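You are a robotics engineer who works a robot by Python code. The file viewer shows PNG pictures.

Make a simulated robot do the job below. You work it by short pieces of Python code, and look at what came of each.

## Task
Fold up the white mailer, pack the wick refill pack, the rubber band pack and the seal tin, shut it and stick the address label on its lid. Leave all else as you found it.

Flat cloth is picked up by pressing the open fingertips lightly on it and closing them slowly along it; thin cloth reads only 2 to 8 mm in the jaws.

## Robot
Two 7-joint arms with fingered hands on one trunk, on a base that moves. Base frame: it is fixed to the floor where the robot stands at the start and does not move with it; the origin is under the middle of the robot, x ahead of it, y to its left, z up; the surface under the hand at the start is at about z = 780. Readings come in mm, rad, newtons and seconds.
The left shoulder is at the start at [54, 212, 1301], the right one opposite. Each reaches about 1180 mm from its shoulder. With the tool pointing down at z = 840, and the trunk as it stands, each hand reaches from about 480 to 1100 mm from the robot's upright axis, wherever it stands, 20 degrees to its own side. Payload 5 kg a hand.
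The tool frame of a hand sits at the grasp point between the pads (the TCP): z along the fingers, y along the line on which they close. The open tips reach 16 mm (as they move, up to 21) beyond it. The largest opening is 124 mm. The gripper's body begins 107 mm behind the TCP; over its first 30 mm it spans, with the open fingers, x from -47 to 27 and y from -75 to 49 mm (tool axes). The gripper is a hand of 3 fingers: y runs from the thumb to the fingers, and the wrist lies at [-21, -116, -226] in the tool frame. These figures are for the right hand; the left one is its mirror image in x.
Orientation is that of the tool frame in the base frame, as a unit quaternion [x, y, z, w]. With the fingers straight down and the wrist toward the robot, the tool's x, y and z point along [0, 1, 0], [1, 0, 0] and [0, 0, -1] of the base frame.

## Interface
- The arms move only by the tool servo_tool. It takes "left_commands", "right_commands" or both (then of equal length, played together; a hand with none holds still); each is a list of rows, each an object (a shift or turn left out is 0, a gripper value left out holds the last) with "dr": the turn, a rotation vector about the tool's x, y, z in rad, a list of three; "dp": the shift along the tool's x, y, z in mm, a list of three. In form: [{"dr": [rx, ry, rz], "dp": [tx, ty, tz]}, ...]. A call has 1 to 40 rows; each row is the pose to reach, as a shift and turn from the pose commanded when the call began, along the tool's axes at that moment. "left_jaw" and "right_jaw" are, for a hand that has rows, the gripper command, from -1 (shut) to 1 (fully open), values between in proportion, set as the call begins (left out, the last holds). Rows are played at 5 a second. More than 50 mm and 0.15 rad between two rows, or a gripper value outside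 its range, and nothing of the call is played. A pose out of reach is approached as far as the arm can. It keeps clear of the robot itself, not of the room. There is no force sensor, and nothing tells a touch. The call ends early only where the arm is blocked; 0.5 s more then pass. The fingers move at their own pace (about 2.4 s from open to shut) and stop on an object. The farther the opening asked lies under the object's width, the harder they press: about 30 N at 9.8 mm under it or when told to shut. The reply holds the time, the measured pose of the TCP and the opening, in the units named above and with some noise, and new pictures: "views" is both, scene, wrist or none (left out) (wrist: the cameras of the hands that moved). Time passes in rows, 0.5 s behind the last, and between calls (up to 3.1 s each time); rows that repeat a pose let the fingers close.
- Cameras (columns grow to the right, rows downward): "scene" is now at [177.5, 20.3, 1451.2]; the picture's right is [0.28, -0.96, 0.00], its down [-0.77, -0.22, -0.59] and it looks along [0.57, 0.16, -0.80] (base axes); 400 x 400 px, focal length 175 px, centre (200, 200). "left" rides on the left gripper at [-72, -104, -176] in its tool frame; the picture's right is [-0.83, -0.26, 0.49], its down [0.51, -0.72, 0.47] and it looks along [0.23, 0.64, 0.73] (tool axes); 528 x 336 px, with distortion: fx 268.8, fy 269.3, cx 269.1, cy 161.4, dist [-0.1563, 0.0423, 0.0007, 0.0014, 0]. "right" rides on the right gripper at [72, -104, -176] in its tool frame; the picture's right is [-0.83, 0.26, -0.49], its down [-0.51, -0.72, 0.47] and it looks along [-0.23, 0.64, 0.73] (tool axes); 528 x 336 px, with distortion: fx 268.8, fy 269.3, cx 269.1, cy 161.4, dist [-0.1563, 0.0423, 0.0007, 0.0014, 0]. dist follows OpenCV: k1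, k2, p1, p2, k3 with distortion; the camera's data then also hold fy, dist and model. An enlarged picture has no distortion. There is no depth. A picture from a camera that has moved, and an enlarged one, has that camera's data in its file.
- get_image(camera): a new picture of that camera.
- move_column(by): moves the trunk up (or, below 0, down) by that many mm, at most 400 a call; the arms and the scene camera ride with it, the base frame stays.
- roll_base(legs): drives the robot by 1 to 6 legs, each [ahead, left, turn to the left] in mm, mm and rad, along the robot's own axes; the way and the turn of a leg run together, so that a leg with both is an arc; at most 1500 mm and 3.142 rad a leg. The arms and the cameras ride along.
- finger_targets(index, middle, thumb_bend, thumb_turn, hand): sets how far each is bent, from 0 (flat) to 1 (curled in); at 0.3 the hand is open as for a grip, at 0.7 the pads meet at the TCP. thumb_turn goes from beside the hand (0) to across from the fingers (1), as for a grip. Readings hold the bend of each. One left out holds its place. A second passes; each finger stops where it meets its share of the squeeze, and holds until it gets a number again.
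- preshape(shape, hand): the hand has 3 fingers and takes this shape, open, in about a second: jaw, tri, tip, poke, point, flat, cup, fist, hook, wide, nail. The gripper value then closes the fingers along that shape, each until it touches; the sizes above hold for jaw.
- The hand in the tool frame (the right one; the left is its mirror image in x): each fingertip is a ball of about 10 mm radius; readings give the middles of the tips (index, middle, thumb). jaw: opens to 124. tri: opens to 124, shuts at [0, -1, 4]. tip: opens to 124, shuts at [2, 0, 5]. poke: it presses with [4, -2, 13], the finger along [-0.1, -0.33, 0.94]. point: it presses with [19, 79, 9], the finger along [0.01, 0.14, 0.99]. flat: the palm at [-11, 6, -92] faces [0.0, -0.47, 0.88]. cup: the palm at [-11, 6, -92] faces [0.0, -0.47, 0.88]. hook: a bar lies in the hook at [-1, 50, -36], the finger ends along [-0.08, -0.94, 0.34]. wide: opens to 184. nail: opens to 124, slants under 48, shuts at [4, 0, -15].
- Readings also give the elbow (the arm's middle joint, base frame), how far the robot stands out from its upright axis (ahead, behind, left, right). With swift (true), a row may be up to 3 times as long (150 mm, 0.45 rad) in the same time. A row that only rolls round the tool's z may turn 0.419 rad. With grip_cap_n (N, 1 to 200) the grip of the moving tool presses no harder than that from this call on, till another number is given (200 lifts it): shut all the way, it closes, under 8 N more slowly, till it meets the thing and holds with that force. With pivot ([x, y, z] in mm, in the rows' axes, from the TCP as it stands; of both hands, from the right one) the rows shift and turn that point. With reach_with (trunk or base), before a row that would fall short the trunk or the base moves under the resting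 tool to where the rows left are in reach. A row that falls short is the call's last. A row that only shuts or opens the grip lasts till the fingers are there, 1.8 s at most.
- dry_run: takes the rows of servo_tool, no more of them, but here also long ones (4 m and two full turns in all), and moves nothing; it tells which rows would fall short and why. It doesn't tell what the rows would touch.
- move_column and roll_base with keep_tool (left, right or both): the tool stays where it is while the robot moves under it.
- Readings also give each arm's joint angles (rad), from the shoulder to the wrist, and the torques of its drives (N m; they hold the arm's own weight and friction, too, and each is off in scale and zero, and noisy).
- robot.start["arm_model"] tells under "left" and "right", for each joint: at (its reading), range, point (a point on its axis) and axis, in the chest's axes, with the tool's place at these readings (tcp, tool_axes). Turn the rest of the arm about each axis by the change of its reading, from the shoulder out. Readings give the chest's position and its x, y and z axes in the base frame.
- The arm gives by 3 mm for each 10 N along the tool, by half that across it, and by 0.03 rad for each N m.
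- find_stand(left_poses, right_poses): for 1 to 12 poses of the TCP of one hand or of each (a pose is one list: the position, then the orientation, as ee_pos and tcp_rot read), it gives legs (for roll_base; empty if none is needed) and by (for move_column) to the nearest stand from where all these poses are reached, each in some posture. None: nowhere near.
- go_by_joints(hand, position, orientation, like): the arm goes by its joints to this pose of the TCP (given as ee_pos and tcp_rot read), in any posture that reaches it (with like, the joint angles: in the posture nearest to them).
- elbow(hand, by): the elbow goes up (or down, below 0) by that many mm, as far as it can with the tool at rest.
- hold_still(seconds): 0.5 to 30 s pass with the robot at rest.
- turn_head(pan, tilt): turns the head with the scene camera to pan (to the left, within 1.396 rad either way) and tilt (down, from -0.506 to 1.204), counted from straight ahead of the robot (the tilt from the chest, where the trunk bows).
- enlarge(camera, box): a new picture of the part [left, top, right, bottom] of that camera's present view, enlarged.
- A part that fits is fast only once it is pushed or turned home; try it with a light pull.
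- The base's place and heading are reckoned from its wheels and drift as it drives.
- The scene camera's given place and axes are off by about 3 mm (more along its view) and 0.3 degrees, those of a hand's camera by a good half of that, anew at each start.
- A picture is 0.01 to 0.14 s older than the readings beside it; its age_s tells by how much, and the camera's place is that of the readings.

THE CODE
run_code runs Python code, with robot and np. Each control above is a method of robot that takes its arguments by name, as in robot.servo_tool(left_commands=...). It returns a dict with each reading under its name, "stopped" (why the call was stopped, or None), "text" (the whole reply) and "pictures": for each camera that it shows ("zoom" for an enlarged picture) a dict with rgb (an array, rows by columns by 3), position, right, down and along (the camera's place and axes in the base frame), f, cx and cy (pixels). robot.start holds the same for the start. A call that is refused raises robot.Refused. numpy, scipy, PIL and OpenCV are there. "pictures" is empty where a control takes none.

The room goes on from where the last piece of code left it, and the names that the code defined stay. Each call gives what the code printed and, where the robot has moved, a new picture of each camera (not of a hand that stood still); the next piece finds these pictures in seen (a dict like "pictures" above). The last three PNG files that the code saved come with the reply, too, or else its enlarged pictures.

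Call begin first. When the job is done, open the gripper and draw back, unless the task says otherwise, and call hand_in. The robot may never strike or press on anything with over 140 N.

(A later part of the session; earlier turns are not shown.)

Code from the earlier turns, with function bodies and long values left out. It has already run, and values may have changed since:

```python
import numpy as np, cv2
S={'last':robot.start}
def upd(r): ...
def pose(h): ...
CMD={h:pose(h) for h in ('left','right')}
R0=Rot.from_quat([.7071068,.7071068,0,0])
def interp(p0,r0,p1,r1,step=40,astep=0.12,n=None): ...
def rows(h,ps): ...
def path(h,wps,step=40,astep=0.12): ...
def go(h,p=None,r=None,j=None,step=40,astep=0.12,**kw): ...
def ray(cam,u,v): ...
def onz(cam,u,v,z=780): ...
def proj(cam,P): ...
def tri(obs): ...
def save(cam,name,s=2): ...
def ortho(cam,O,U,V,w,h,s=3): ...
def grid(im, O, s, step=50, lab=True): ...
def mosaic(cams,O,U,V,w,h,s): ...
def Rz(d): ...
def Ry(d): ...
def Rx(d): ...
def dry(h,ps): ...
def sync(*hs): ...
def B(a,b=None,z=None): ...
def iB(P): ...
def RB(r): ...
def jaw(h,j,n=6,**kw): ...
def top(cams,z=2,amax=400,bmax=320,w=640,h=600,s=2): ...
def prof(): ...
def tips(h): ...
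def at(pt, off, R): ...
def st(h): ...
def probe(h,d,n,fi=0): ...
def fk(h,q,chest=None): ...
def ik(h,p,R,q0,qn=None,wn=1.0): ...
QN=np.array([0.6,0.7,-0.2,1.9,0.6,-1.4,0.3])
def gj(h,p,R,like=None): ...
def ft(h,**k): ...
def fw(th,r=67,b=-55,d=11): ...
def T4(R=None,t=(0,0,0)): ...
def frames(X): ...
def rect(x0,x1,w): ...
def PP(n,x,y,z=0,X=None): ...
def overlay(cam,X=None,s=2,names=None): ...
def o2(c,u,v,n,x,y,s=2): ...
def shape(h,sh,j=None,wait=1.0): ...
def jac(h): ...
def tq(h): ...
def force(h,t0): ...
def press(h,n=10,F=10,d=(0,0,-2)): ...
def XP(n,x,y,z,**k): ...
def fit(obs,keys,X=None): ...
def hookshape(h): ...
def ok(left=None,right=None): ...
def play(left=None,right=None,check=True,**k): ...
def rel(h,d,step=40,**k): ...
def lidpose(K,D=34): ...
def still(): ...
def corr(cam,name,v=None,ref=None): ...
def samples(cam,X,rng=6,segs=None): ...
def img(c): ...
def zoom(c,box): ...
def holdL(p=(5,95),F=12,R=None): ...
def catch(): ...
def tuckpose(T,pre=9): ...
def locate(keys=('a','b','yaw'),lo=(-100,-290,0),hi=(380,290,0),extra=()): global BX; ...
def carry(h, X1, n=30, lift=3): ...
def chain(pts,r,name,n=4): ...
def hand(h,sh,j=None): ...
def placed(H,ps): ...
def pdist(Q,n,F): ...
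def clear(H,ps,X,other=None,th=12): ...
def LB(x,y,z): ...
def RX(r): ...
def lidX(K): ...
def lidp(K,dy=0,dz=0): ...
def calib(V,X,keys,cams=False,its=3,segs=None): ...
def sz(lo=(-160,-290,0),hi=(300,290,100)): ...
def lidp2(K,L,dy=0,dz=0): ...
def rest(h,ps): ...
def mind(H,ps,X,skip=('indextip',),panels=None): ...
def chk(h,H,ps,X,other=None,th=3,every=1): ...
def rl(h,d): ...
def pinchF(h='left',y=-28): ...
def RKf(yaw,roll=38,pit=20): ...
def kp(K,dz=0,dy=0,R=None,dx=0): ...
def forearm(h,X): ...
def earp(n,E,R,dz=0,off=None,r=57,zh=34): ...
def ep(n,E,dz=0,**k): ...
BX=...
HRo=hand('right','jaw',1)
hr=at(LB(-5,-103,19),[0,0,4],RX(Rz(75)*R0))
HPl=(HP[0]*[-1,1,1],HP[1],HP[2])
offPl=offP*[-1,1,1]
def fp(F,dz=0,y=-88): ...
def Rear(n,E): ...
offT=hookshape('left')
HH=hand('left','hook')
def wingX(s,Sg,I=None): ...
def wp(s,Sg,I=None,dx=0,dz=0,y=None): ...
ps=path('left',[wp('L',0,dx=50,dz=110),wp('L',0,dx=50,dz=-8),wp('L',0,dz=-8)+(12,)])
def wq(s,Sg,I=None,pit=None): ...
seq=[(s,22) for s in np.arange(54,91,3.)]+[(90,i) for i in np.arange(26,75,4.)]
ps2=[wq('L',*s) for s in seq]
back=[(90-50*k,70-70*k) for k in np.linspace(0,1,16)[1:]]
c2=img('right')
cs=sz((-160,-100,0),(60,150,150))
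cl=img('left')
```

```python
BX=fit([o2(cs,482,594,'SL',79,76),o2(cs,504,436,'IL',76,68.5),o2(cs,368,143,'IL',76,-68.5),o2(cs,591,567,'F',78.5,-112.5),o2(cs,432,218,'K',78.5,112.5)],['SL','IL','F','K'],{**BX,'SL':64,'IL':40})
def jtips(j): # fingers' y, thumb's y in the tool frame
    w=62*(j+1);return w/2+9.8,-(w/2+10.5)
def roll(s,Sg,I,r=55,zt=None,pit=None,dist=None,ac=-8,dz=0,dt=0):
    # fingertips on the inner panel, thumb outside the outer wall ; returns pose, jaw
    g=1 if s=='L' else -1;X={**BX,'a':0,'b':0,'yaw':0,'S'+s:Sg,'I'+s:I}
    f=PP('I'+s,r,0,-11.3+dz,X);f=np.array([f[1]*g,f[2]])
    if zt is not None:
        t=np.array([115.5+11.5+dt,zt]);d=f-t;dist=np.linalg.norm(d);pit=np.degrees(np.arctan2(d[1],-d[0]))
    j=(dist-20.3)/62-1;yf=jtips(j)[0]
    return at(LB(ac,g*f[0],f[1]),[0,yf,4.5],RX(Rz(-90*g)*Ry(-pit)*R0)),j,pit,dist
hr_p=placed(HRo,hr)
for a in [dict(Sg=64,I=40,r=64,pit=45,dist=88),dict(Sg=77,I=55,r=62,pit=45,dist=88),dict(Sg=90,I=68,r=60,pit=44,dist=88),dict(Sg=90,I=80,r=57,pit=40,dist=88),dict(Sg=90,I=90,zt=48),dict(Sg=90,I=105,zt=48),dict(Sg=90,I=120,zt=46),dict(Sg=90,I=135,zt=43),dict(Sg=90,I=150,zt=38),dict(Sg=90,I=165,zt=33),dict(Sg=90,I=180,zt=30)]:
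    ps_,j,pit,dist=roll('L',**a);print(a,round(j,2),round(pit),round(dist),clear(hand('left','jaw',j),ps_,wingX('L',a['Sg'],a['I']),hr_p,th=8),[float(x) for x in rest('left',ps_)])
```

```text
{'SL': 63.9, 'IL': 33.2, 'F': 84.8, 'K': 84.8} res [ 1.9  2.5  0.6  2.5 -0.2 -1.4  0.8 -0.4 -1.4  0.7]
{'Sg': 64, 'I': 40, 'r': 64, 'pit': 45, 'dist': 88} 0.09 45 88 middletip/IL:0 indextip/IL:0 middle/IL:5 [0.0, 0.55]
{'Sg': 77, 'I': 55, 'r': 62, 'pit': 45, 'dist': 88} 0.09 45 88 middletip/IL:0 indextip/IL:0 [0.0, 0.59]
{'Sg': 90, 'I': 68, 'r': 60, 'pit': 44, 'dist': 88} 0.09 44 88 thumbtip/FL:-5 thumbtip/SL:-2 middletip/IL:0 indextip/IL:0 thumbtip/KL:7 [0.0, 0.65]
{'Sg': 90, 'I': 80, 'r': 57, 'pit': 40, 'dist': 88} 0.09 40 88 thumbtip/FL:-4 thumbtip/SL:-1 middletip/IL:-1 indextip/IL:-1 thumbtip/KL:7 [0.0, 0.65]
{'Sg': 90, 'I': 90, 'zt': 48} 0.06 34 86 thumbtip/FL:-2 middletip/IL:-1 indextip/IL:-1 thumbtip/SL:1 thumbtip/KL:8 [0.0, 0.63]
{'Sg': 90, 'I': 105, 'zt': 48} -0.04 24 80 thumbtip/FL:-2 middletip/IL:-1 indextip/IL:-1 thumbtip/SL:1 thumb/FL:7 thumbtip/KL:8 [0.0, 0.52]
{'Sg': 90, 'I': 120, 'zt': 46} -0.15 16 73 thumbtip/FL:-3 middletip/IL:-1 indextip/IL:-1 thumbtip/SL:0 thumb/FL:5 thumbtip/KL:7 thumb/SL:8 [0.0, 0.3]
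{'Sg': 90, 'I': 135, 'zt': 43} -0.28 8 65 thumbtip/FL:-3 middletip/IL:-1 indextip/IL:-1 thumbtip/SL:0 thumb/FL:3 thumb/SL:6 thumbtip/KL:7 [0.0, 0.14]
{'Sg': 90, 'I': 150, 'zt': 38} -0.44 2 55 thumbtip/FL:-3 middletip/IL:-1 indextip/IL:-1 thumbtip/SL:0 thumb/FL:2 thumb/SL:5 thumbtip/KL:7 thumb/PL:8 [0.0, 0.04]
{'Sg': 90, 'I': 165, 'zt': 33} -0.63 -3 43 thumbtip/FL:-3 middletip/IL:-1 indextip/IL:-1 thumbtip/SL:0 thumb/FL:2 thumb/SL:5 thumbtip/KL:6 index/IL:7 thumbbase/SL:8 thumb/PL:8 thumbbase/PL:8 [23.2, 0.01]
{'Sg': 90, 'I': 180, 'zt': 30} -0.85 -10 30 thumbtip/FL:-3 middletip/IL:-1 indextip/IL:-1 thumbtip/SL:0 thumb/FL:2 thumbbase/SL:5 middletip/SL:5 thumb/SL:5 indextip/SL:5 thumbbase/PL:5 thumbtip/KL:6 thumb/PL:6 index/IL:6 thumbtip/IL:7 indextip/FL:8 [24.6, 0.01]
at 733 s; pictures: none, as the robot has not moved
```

```python
play(left=path('left',[rl('left',[0,40,20])]))
shape('left','jaw',.16)
def plan(s,S0,I0):
    A=[roll(s,S0,I0,r=64,pit=45,dist=93,dz=-35)[0],roll(s,S0,I0,r=64,pit=45,dist=93,dz=-6)[0]]
    Bp=[roll(s,S0+(90-S0)*k,I0+(66-I0)*k,r=64-4*k,pit=45,dist=93)[0] for k in np.linspace(0,1,12)]+[roll(s,90,66+24*k,r=60-5*k,pit=45-12*k,dist=93)[0] for k in np.linspace(0,1,7)[1:]]
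    C=[(I,)+roll(s,90,I,zt=np.interp(I,[90,120,150,180],[48,46,38,30]),dt=.5)[:2] for I in np.arange(90,181,7.5)]
    return A,Bp,C
A,Bp,C=plan('L',64,33)
ps=path('left',[A[0],A[1]+(10,)]);chk('left',hand('left','jaw',.16),ps,BX,th=5)
print(ok(left=ps+Bp+[c[1] for c in C]));st('left')
```

```text
left at [279.7 114.7 954.6] err [-1.1  0.1 -1.7] rot err 0.005 w 137.7 t 735.7
left jaw [0.47, 0.46, 0.47, 0.99] [[-8.1, 45.9, 4.8], [14.5, 45.7, 4.5], [0.7, -47.1, 3.6]]
True
left bend [0.47, 0.46, 0.47, 0.99] tips(tool) [[-8.1, 45.9, 4.8], [14.5, 45.7, 4.5], [0.7, -47.1, 3.6]] 
  tips(work) [[-147.0, 118.2, 192.4], [-126.0, 126.5, 192.7], [-168.0, 198.4, 149.4]] q [1.948, 1.304, -2.149, 2.236, -0.421, 0.175, 1.552]
at 739 s; pictures: scene, left
```

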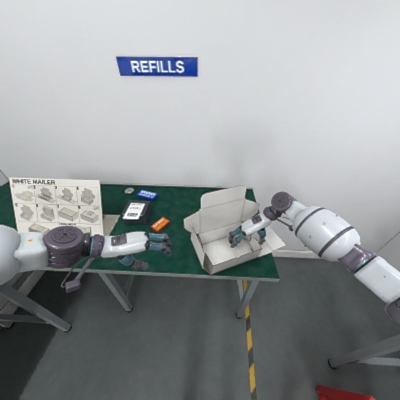

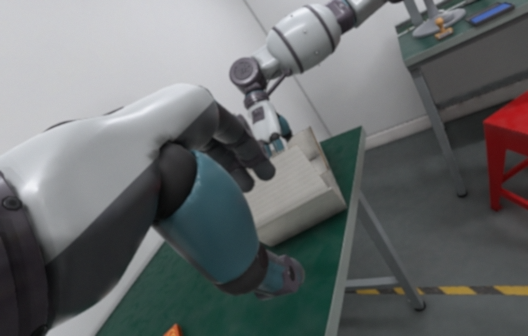

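```python
print(iB(S['last']['left_elbow']))
r=upd(robot.elbow(hand='left',by=-250));print(r['left_joint angles'],iB(r['left_elbow']),pose('left')[0]-CMD['left'][0]);still();sync('left')
ps=path('left',[A[0],A[1]+(10,)])
print(ok(left=ps+Bp+[c[1] for c in C]))
play(left=ps+Bp);st('left')
save(overlay(img('right'),wingX('L',90,90)),'a.png',1);save(overlay(sz((-160,-100,0),(60,100,150)),wingX('L',90,90)),'b.png',1)
```

```text
[-443.7  681.7  513.8]
[0.387, 1.016, -0.302, 2.234, -1.489, 0.756, 2.4] [-561.2  630.3  268.8] [-0.9  0.3 -1.2]
True
left at [410.1 -52.6 855.2] err [-0.7  0.2  0.7] rot err 0.003 w 71.4 t 751.6
left bend [0.47, 0.47, 0.47, 0.99] tips(tool) [[-7.7, 45.2, 4.7], [14.5, 45.7, 4.5], [0.7, -47.1, 3.6]] 
  tips(work) [[-45.7, -66.1, 95.8], [-24.9, -58.4, 96.2], [-65.8, 9.9, 46.6]] q [0.649, 0.559, -0.641, 1.895, -1.792, 0.724, 2.395]
at 752 s; pictures: scene, left, a.png, b.png
```

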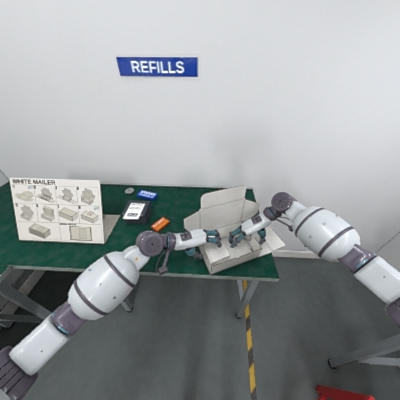

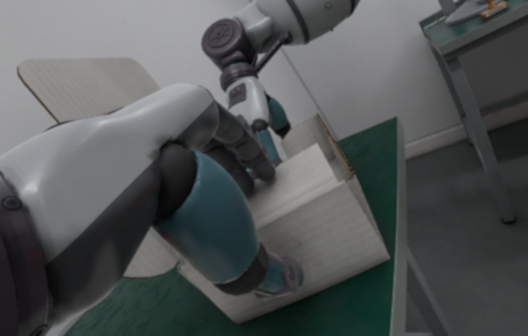

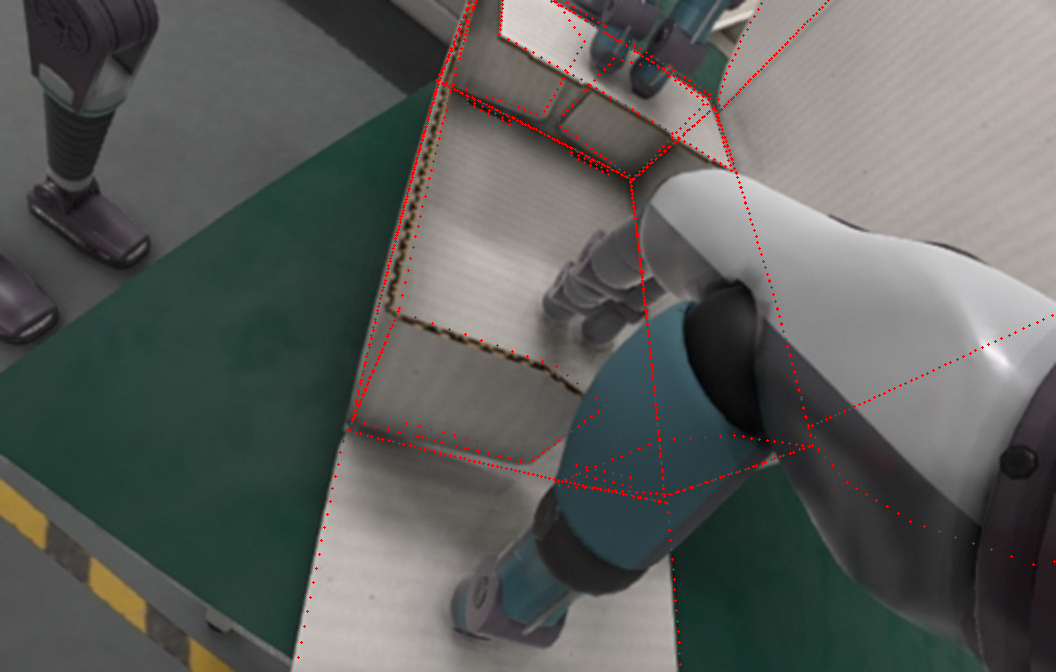

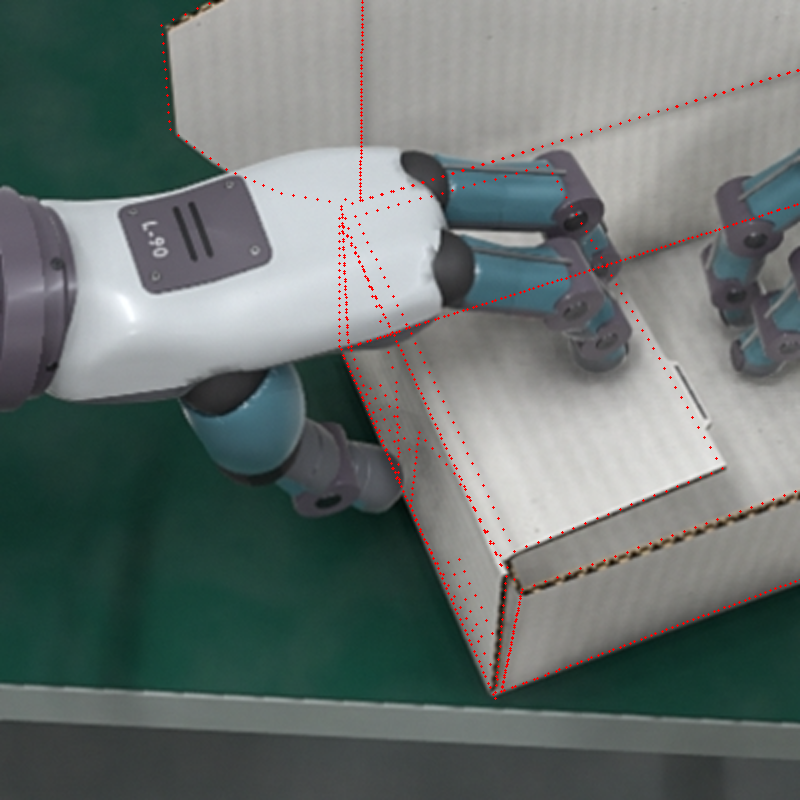

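```python
def loc(P): return Rz(BX['yaw']).inv().apply(np.array(P)-[BX['a'],BX['b'],0])
def runC(h,Cs,n=3):
    for I,ps_,j in Cs:
        play(**{h:interp(*CMD[h],*ps_,n=n),h[0]+'j':max(-1,j)},quiet=True)
        print(I,round(j,2),S['last'][h+'_gripper_width'],loc(tips(h)).round(1).tolist(),pose(h)[0]-ps_[0])
runC('left',[c for c in C if c[0]<=150])
save(overlay(img('right'),wingX('L',90,150)),'a.png',1);save(overlay(sz((-160,-100,0),(60,100,150)),wingX('L',90,150)),'b.png',1)
```

```text
90.0 0.06 65.4 [[-16.6, 56.3, 94.6], [7.3, 55.1, 94.9], [-9.4, 128.6, 48.8]] [-0.7 -0.6 -0.7]
97.5 0.02 62.8 [[-16.1, 54.4, 88.4], [6.3, 54.2, 88.3], [-9.3, 128.3, 49.1]] [-0.9 -0.8  0.7]
105.0 -0.03 60.5 [[-17.7, 53.5, 81.2], [6.4, 54.6, 81.4], [-9.5, 128.2, 48.0]] [-1.2 -0.5  0.9]
112.5 -0.08 57.1 [[-15.6, 55.6, 72.2], [9.2, 55.2, 73.6], [-7.0, 128.9, 47.1]] [0.3 0.7 0.3]
120.0 -0.14 49.6 [[-16.5, 59.0, 64.5], [6.9, 59.0, 65.5], [-9.1, 126.6, 47.5]] [-0.7  0.2  0.2]
127.5 -0.2 49.6 [[-16.4, 60.3, 58.5], [7.0, 60.2, 59.5], [-9.0, 128.1, 45.5]] [-0.8  0.6  0.7]
135.0 -0.27 46.5 [[-16.3, 64.3, 52.9], [7.1, 62.9, 53.8], [-9.1, 128.0, 44.7]] [-1.4  0.3  1.3]
142.5 -0.35 39.7 [[-16.3, 71.6, 46.6], [7.7, 68.4, 46.4], [-7.8, 125.9, 42.8]] [-0.4  0.3  1.2]
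150.0 -0.43 34.2 [[-17.6, 74.4, 40.6], [7.3, 71.5, 40.8], [-9.7, 125.8, 41.6]] [-0.5 -0.3  1.6]
at 765 s; pictures: scene, left, a.png, b.png
```

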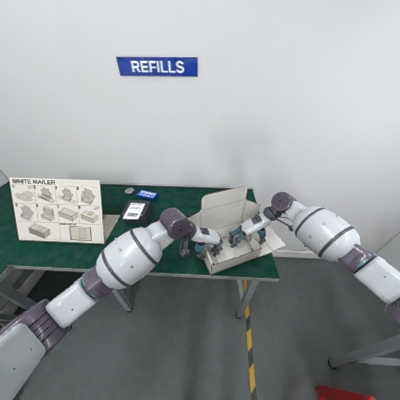

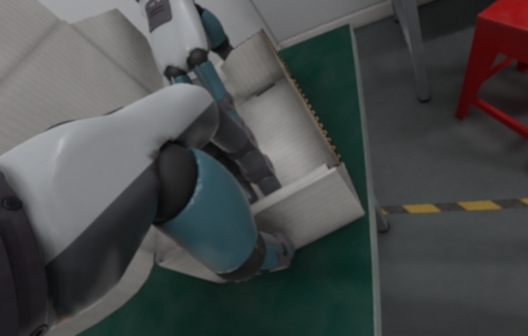

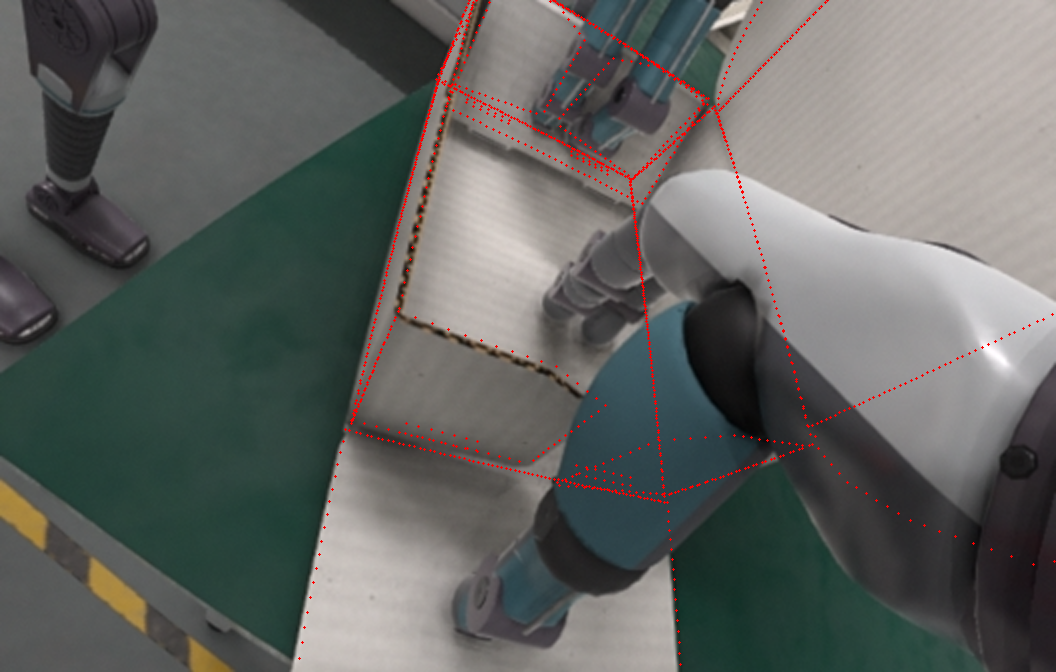

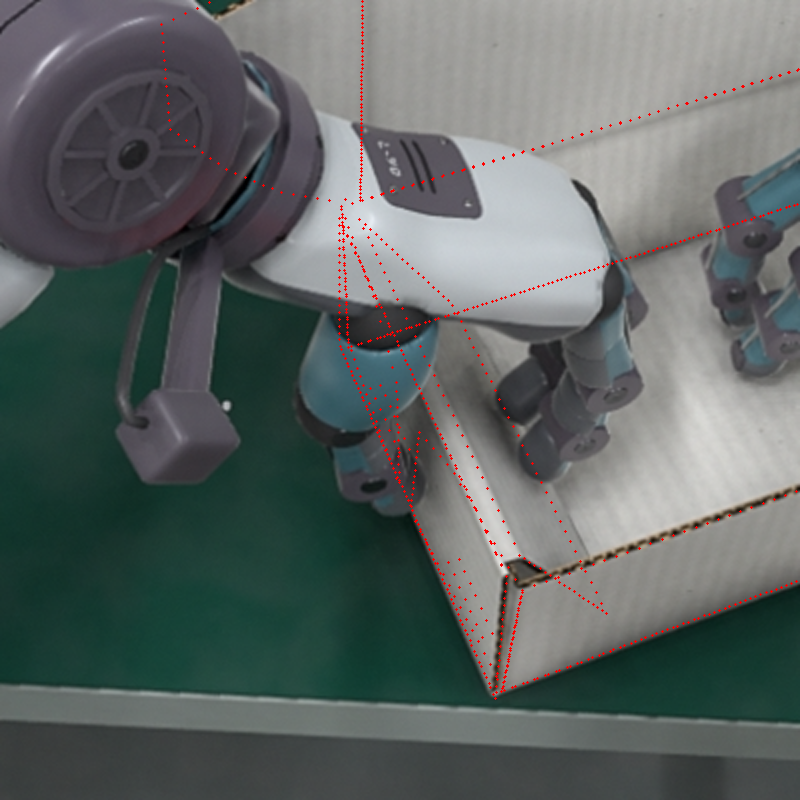

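```python
runC('left',[c for c in C if c[0]>150])
a=zoom('right',[200,0,360,120])
jaw('left',-1,6);print(S['last']['left_gripper_width'],loc(tips('left')).round(1).tolist())
b=zoom('right',[200,0,360,120])
save(np.vstack([a['rgb'],b['rgb']]),'a.png',1.6);save(overlay(sz((-160,-100,0),(60,100,150)),wingX('L',90,180)),'b.png',1)
```

```text
157.5 -0.52 27.8 [[-16.4, 85.7, 36.7], [7.3, 80.5, 37.3], [-8.4, 125.4, 38.7]] [-1.6  0.9  1.4]
165.0 -0.62 26.2 [[-19.3, 86.0, 33.5], [6.1, 83.9, 34.2], [-9.8, 125.7, 38.0]] [-1.7 -1.2  2.2]
172.5 -0.73 23.0 [[-16.8, 86.9, 32.5], [6.3, 85.7, 32.2], [-8.3, 124.4, 37.7]] [ 0.5 -2.5  4.3]
180.0 -0.84 21.5 [[-17.2, 91.1, 34.8], [6.1, 88.8, 35.8], [-9.4, 124.4, 40.2]] [ 0.6 -4.3  8.1]
20.6 [[-16.7, 95.8, 33.3], [5.9, 94.3, 34.4], [-9.7, 126.3, 38.9]]
at 774 s; pictures: scene, left, a.png, b.png
```

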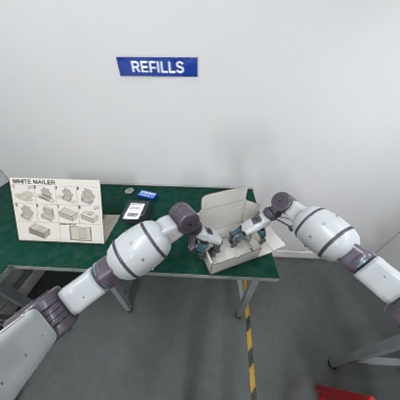

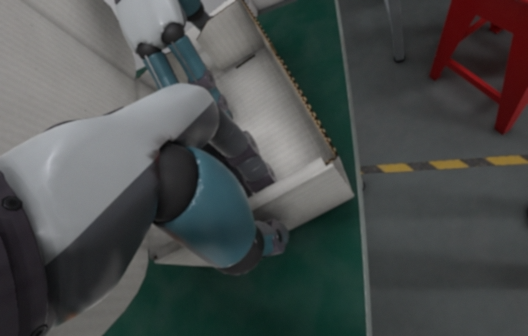

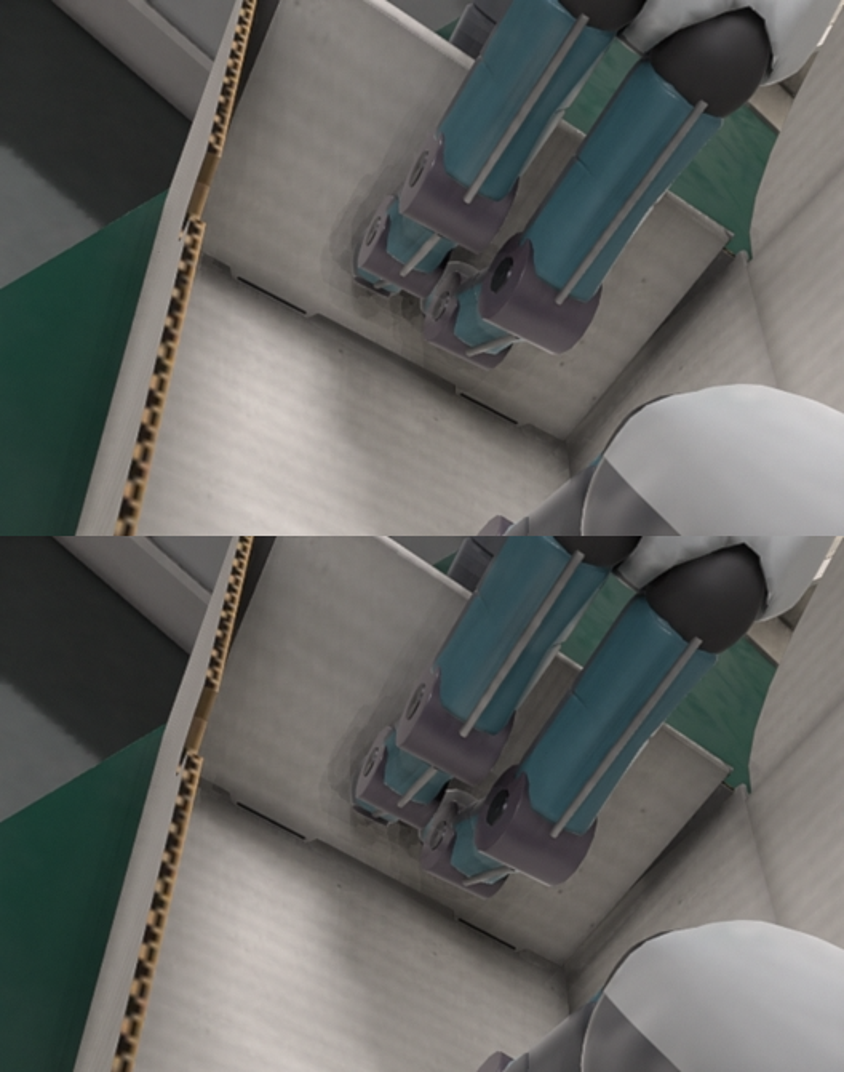

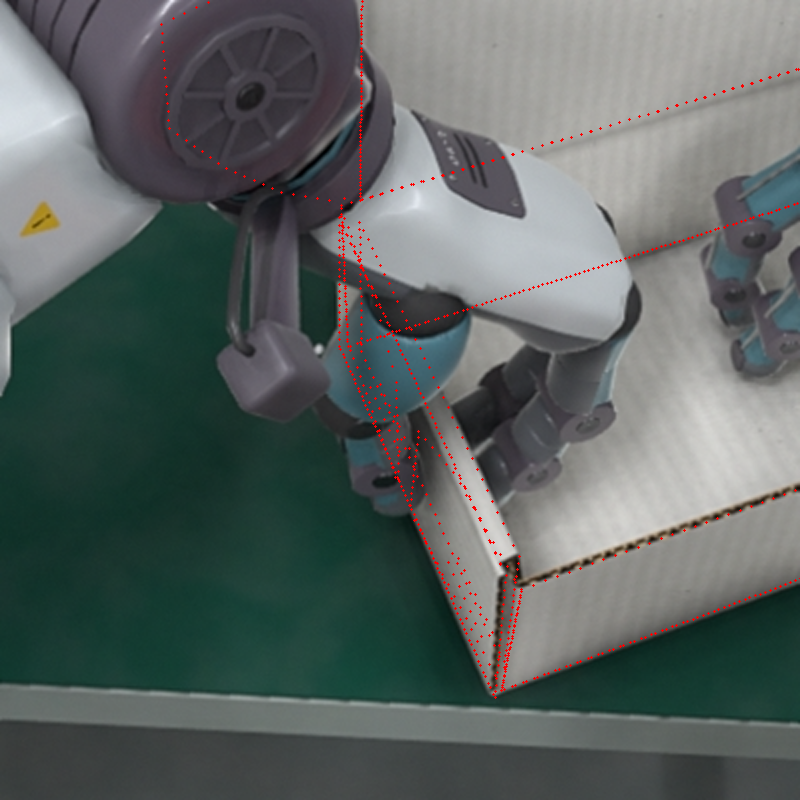

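```python
p,q=CMD['left'];e=pose('left')[0]-p
go('left',p+e*[0,0,1],step=3);print(S['last']['left_gripper_width'],loc(tips('left')).round(1).tolist())
b=zoom('right',[215,30,325,110]);save(b,'a.png',2.2)
save(overlay(b,wingX('L',90,180),2,names=['base','IL']),'b.png',1.1)
```

```text
left at [402.2 -40.8 818.2] err [-1.4 -0.5 -0.5] rot err 0.005 w 13.8 t 776.7
13.8 [[-17.2, 100.8, 33.4], [5.7, 99.0, 35.2], [-8.6, 123.2, 38.0]]
at 777 s; pictures: scene, left, a.png, b.png
```

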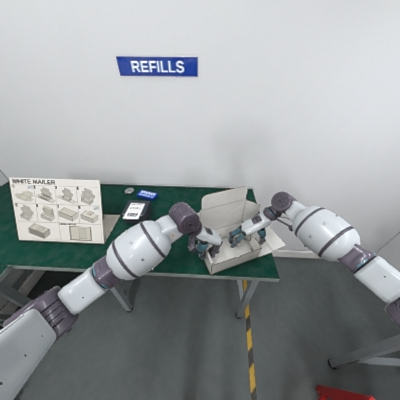

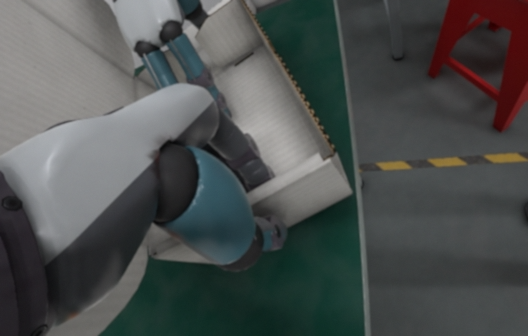

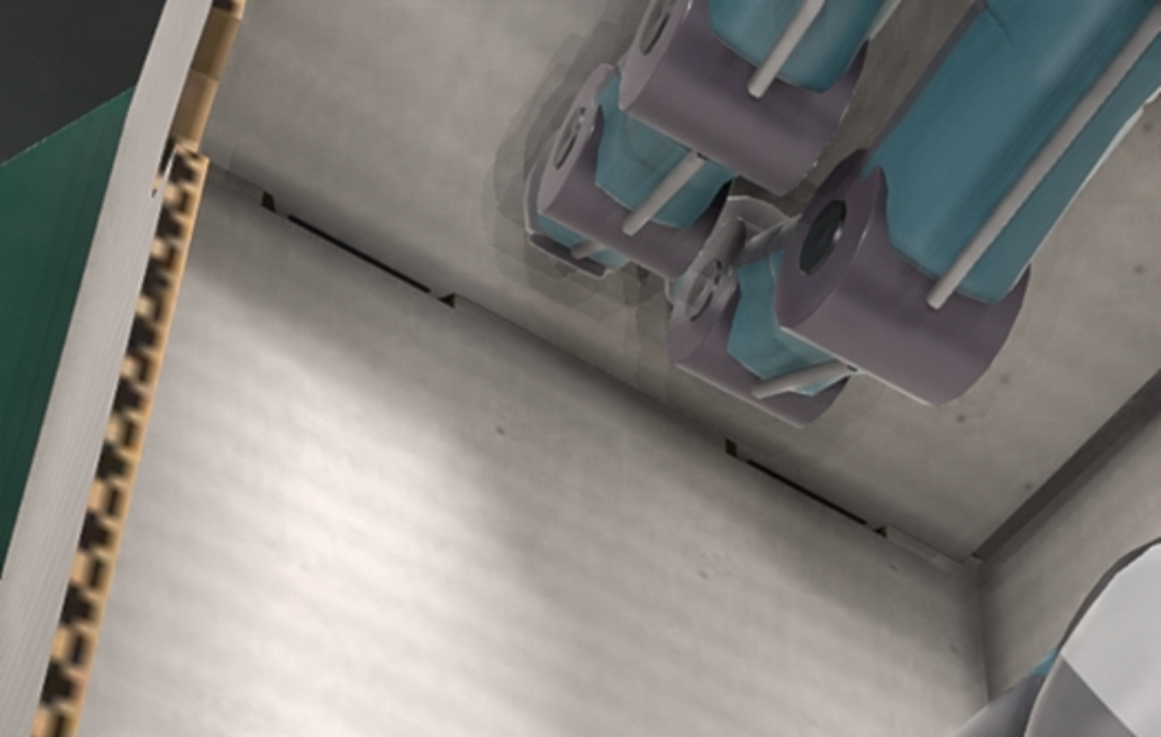

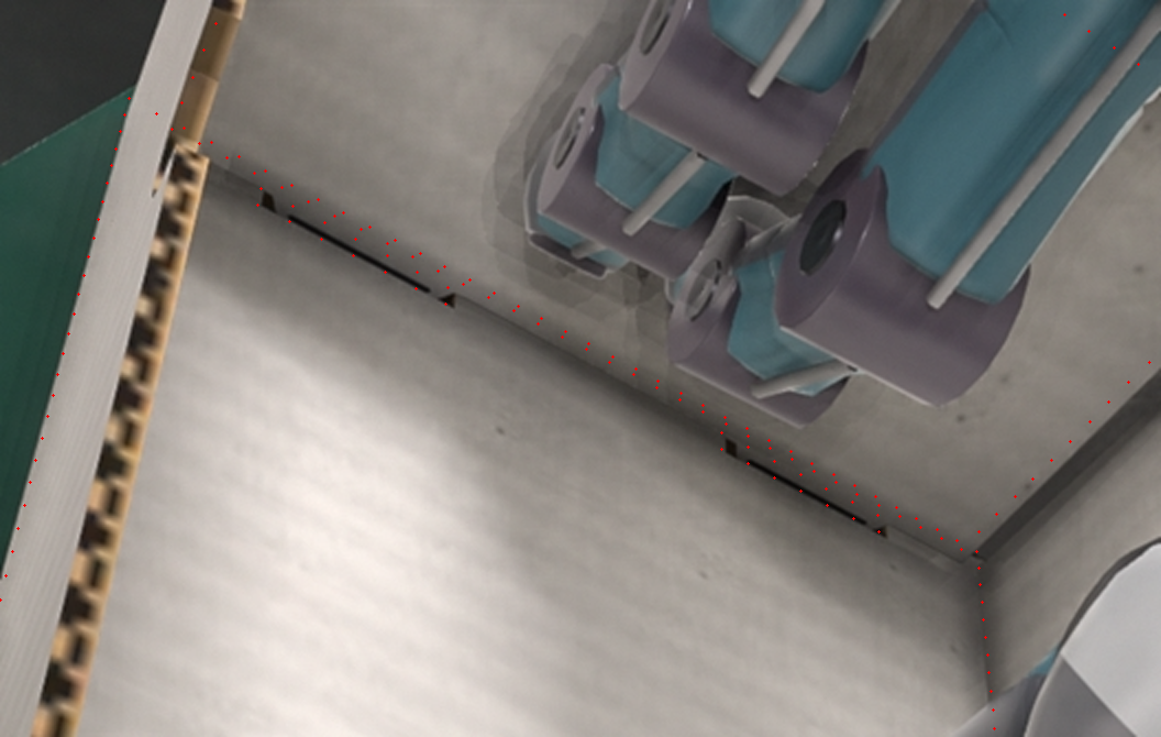

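```python
jaw('left',-.75,4);print(S['last']['left_gripper_width'],loc(tips('left')).round(1).tolist())
jaw('left',-.5,4);print(S['last']['left_gripper_width'],loc(tips('left')).round(1).tolist())
b=zoom('right',[215,30,325,110]);save(b,'a.png',2.2)
save(overlay(sz((-160,-100,0),(60,100,150)),wingX('L',90,180)),'b.png',1)
```

```text
15.8 [[-19.3, 99.3, 32.6], [4.8, 98.2, 33.7], [-10.7, 126.2, 39.7]]
31.1 [[-20.2, 88.0, 29.7], [4.2, 87.2, 29.8], [-11.2, 138.7, 39.7]]
at 782 s; pictures: scene, left, a.png, b.png
```

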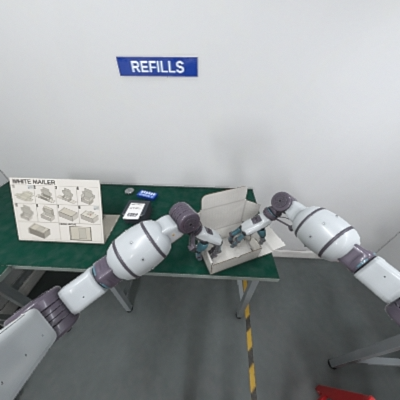

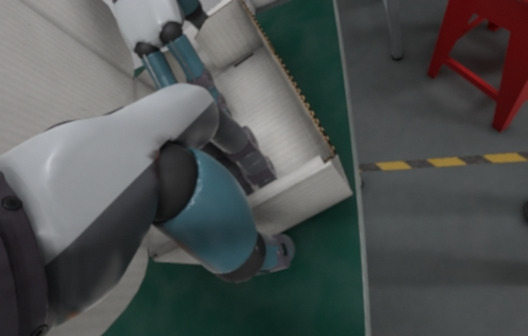

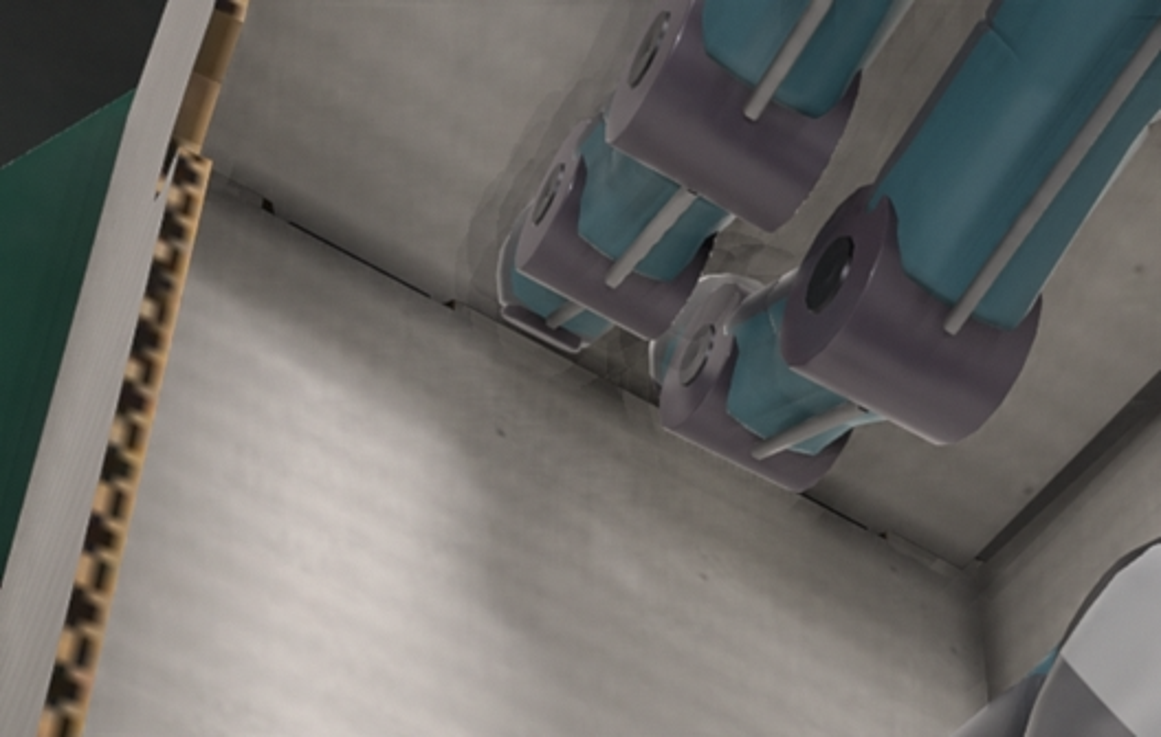

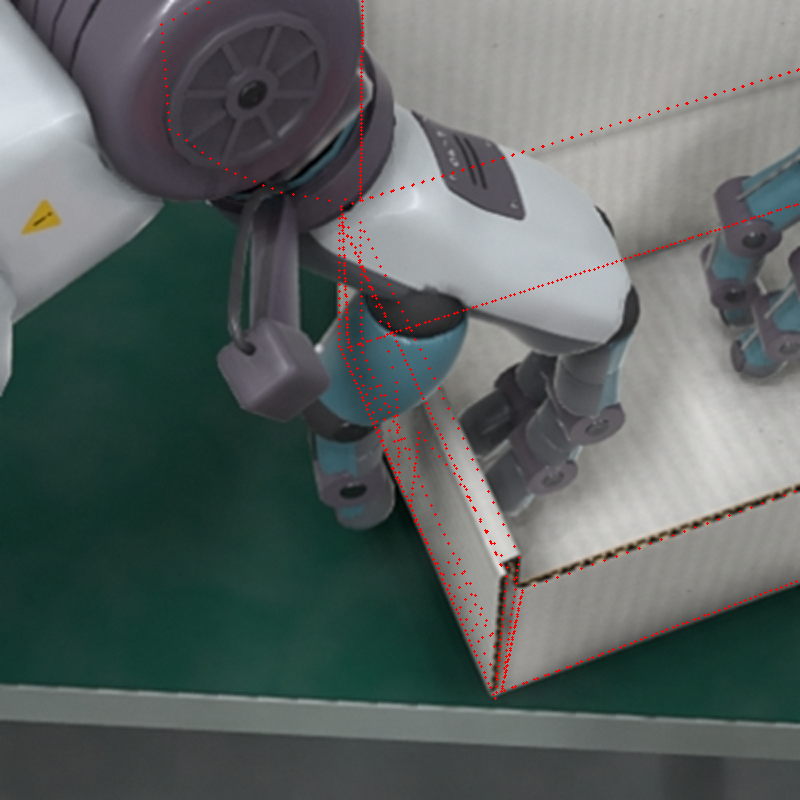

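```python
BX.update(SL=90,IL=180,FL=90,KL=90,F=86,K=86)
rel('left',[0,0,75],step=15)
play(left=path('left',[rl('left',[-20,40,40])]));jaw('left',-1,6)
HC=hand('left','jaw',-1)
def lp(L,dz=0): return at(XP('L',128,62,14+dz,L=L),[0,0,4],RX(Rz(-42)*Ry(-np.interp(L,[-60,5],[15,45]))*R0))
ps=path('left',[lp(5,45),lp(5,5)+(12,)]);chk('left',HC,ps,BX,hr_p,th=4)
Ls=np.arange(5,-56,-4.);ps2=[lp(L) for L in Ls];chk('left',HC,ps2,lambda i:{**BX,'L':Ls[i]},hr_p,th=4,every=4)
print(ok(left=ps+ps2));st('left')
```

```text
left at [403.8 -41.5 894.6] err [ 0.2 -1.2  0.9] rot err 0.003 w 31.1 t 785.4
left at [364.3 -15.9 935.8] err [-1.9 -0.2  2.1] rot err 0.003 w 31.1 t 786.4
left 13 middle/T:-4 middletip/T:-3 middle/L:-1 middletip/L:-1
left 14 middle/T:-13 middletip/T:-11 middletip/L:-10 middle/L:-4
left 0 middle/T:-13 middletip/L:-10 middletip/T:-8 middle/L:-3 indextip/L:2
left 4 middle/T:-13 middletip/L:-11 middletip/T:-11 middle/L:-1 indextip/L:3
left 8 middletip/L:-9 middle/T:-8 middletip/T:-8 middle/L:2 indextip/L:4
left 12 middletip/L:-7 middletip/T:-6 middle/T:-2 indextip/L:4
left hand would fall short: row 8, 9, 10, 11, 12, 13, 14, 15, 17, 18, 19, 20, 21, 22, 23, 24, 25, 26, 27, 28, 29, 30, 31 (row 8: joint 5, 7 at its end (1 is at the shoulder); short by 4.0 mm and 0.035 rad; another posture of the arm reaches the last pose; with reach_with the robot looks for a place from which the rows are in reach)
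left fingertips at the last pose, as now bent (base frame): [[596.0, 3.0, 937.0], [596.0, 25.0, 938.0], [587.0, 14.0, 937.0]]
False
left bend [0.71, 0.72, 0.72, 1.0] tips(tool) [[-8.0, 4.6, 5.0], [14.3, 0.9, 3.9], [0.7, -6.4, 2.1]] 
  tips(work) [[-98.4, 12.0, 150.3], [-78.8, 23.2, 152.0], [-94.0, 24.8, 155.0]] q [1.002, 0.483, -0.763, 2.04, -2.162, 1.604, 3.005]
at 789 s; pictures: scene, left
```

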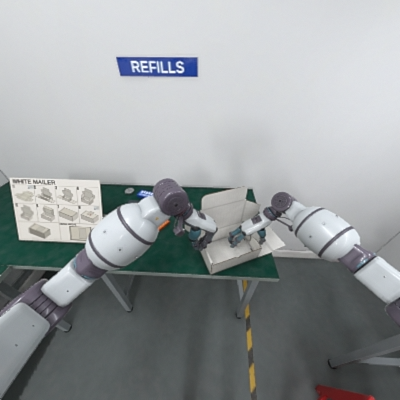

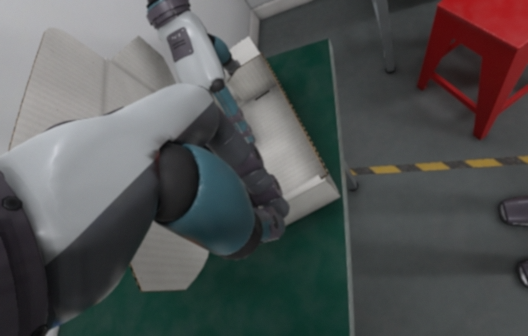

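```python
Rn=RB(Rz(-55)*Ry(-15)*R0)
play(left=path('left',[(B(-110,130,230),Rn),(B(-90,240,330),Rn)]))
q,e,m=ik('left',*CMD['left'],QN);q0=np.array(S['last']['left_joint angles']);print(q0,q,e,m)
for k in np.linspace(0,1,7):
    p,R,pts=fk('left',q0+(q-q0)*k);print(iB(p),iB(pts[3]))
```

```text
left at [ 331.9  202.6 1110.3] err [ 1.2 -0.8  0.3] rot err 0.004 w 0.1 t 793.5
[ 0.7  0.7  0.   2.2 -1.8  1.5  2.9] [ 0.7  0.7  0.   2.2  1.4 -1.5 -0.2] 0.004566410572998118 0.2745252786453105
[-90.2 239.5 330.7] [-444.2  542.8  206.1]
[-104.7  150.8  466.1] [-444.8  543.9  206.9]
[-93.6 169.  616.2] [-445.4  545.   207.7]
[-19.9 254.3 671.5] [-446.1  546.1  208.5]
[ 58.2 302.3 586.6] [-446.7  547.2  209.3]
[ 40.3 274.4 436. ] [-447.3  548.3  210.1]
[-90. 240. 330.] [-447.9  549.4  210.9]
at 794 s; pictures: scene, left
```

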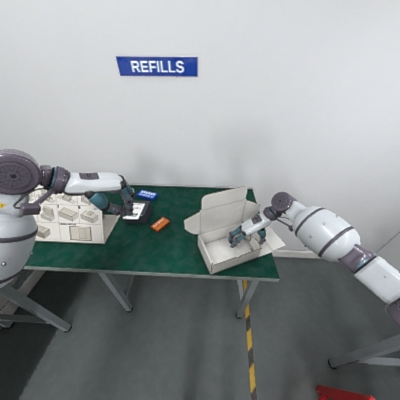

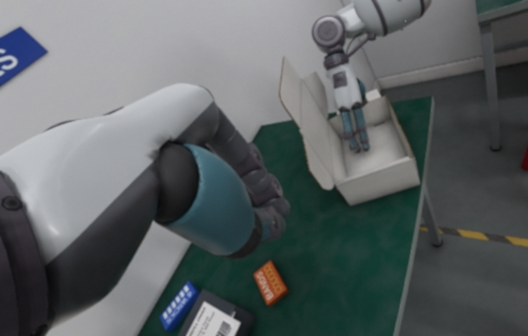

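```python
try: gj('left',*CMD['left'],like=q)
except robot.Refused as e: print(e)
still();sync('left')
shape('left','point')
def lp(L,dz=0): return at(XP('L',128,62,11.5+dz,L=L),offPl,RX(Rz(-40)*Ry(-np.interp(L,[-60,5],[10,45]))*R0))
ps=path('left',[lp(5,50),lp(5,5)+(12,)]);chk('left',HPl,ps,BX,hr_p,th=4)
Ls=np.arange(5,-56,-4.);ps2=[lp(L) for L in Ls];chk('left',HPl,ps2,lambda i:{**BX,'L':Ls[i]},hr_p,th=4,every=4)
print(ok(left=ps+ps2));st('left')
```

```text
left None [0.824, 1.192, -0.335, 2.246, 1.543, -1.009, -0.176] [-0.4  0.6  0.5] []
left point [0.28, 1.0, 1.0, 0.87] [[-18.9, 78.1, 0.6], [12.9, -8.6, -69.3], [-22.9, 38.6, -33.1]]
left 11 indextip/L:3
left 0 indextip/L:-1 index/L:4
left 4 indextip/L:0
left 8 indextip/L:0
left 12 indextip/L:0
True
left bend [0.28, 1.0, 1.0, 0.87] tips(tool) [[-18.9, 78.1, 0.6], [12.9, -8.6, -69.3], [-22.9, 38.6, -33.1]] 
  tips(work) [[-62.4, 167.6, 348.7], [-95.0, 269.2, 394.0], [-92.7, 203.6, 371.1]] q [0.829, 1.19, -0.339, 2.244, 1.546, -1.016, -0.175]
at 805 s; pictures: scene
```

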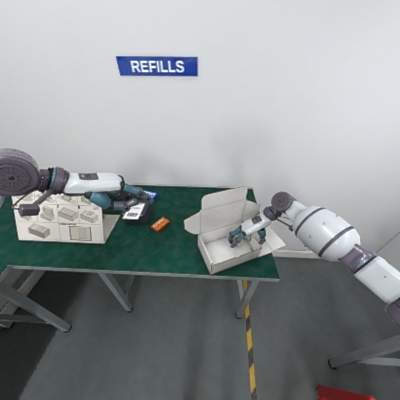

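```python
play(left=ps);play(left=ps2[:9]);st('left')
save(overlay(img('right'),{**BX,'L':Ls[8]}),'a.png',1);save(overlay(sz((-100,-250,0),(200,100,250)),{**BX,'L':Ls[8]}),'b.png',1)
```

```text
left at [438.3 -21.3 933.2] err [ 0.2 -1.4  1.2] rot err 0.003 w 0.1 t 809.6
left at [489.8  19.4 940.7] err [ 0.6 -0.6  2.2] rot err 0.011 w 118.8 t 811.9
left bend [0.29, 1.0, 1.0, 0.87] tips(tool) [[-18.7, 77.4, 0.7], [12.9, -8.6, -69.3], [-22.9, 38.6, -33.1]] 
  tips(work) [[95.8, -7.7, 196.6], [3.9, 58.7, 217.7], [47.1, 5.2, 208.2]] q [0.609, 0.33, -0.496, 2.107, 0.105, -1.063, 0.367]
at 813 s; pictures: scene, left, a.png, b.png
```

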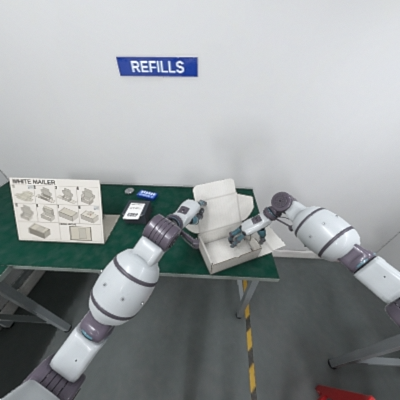

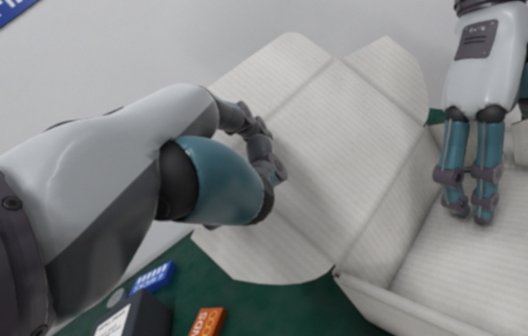

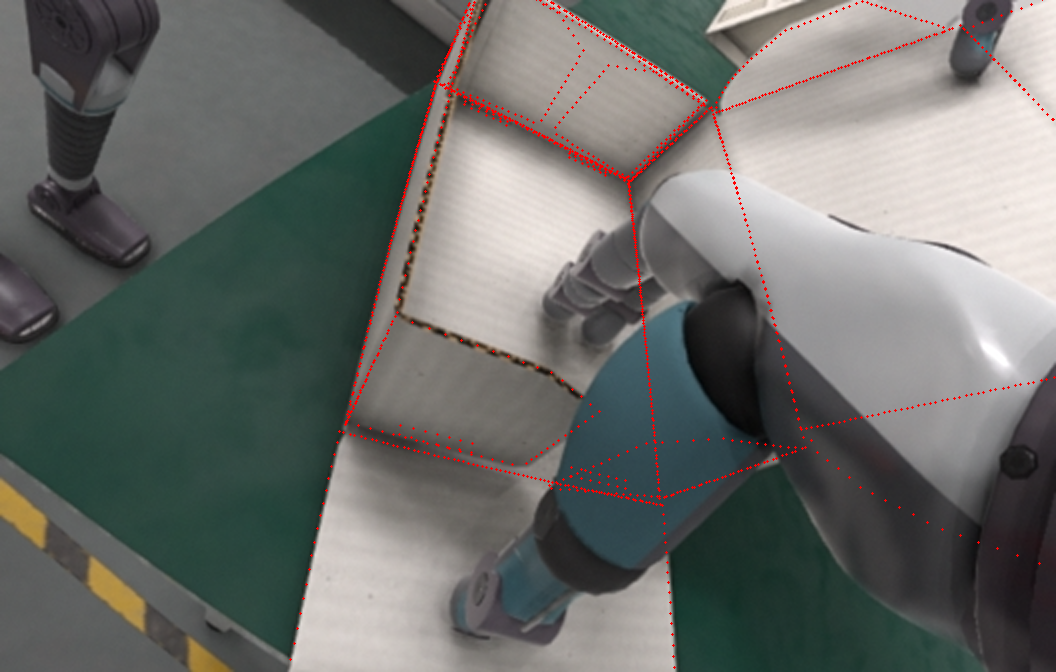

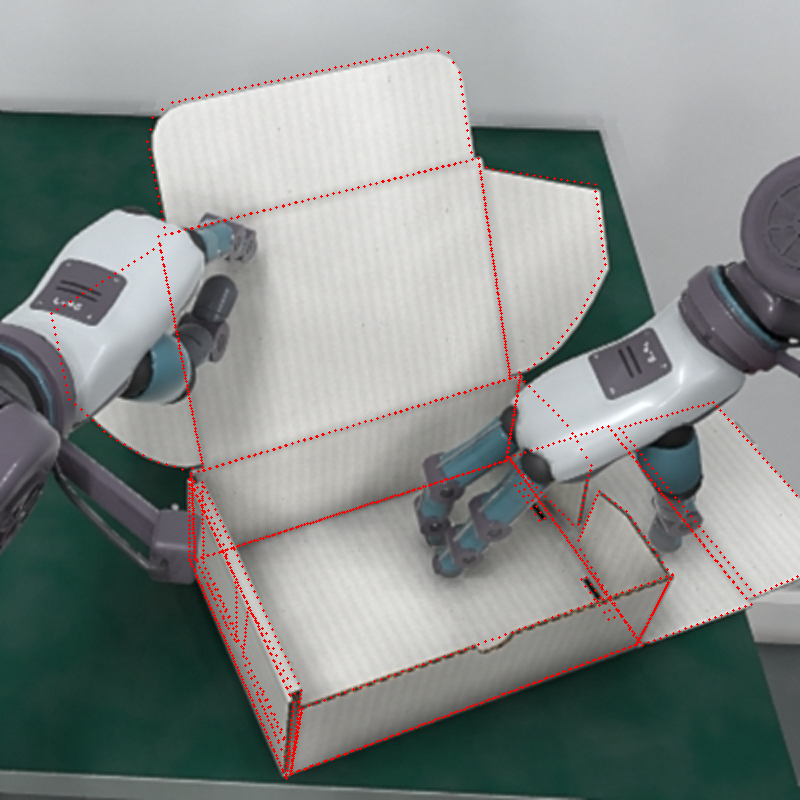

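```python
play(left=ps2[9:12]);print(S['last']['left_fingertips'][0])
play(left=ps2[12:15]);print(S['last']['left_fingertips'][0])
save(overlay(img('right'),{**BX,'L':Ls[14]}),'a.png',1)
play(left=[lp(L) for L in np.arange(-46,0,6)]);play(left=path('left',[rl('left',[-60,110,40])]));still()
cr=img('right');cs=sz((-100,-250,0),(200,100,250))
save(overlay(cr,{**BX,'L':-22}),'b.png',1);save(overlay(cs,{**BX,'L':-22}),'c.png',1)
```

```text
left at [503.5  31.3 934.8] err [-1.8 -0.8  2.6] rot err 0.005 w 0.0 t 815.7
[-19.3, 79.5, -0.4]
left at [519.7  41.2 924.3] err [ 0.4 -1.1  2.4] rot err 0.009 w 0.0 t 817.0
[-19.1, 76.2, -0.4]
left at [455.6  -7.6 938.4] err [ 0.1 -1.1  1. ] rot err 0.007 w 0.0 t 819.8
left at [347.6  60.  978.7] err [-0.8  1.5  1.3] rot err 0.007 w 0.0 t 821.1
at 822 s; pictures: scene, left, a.png, b.png, c.png
```

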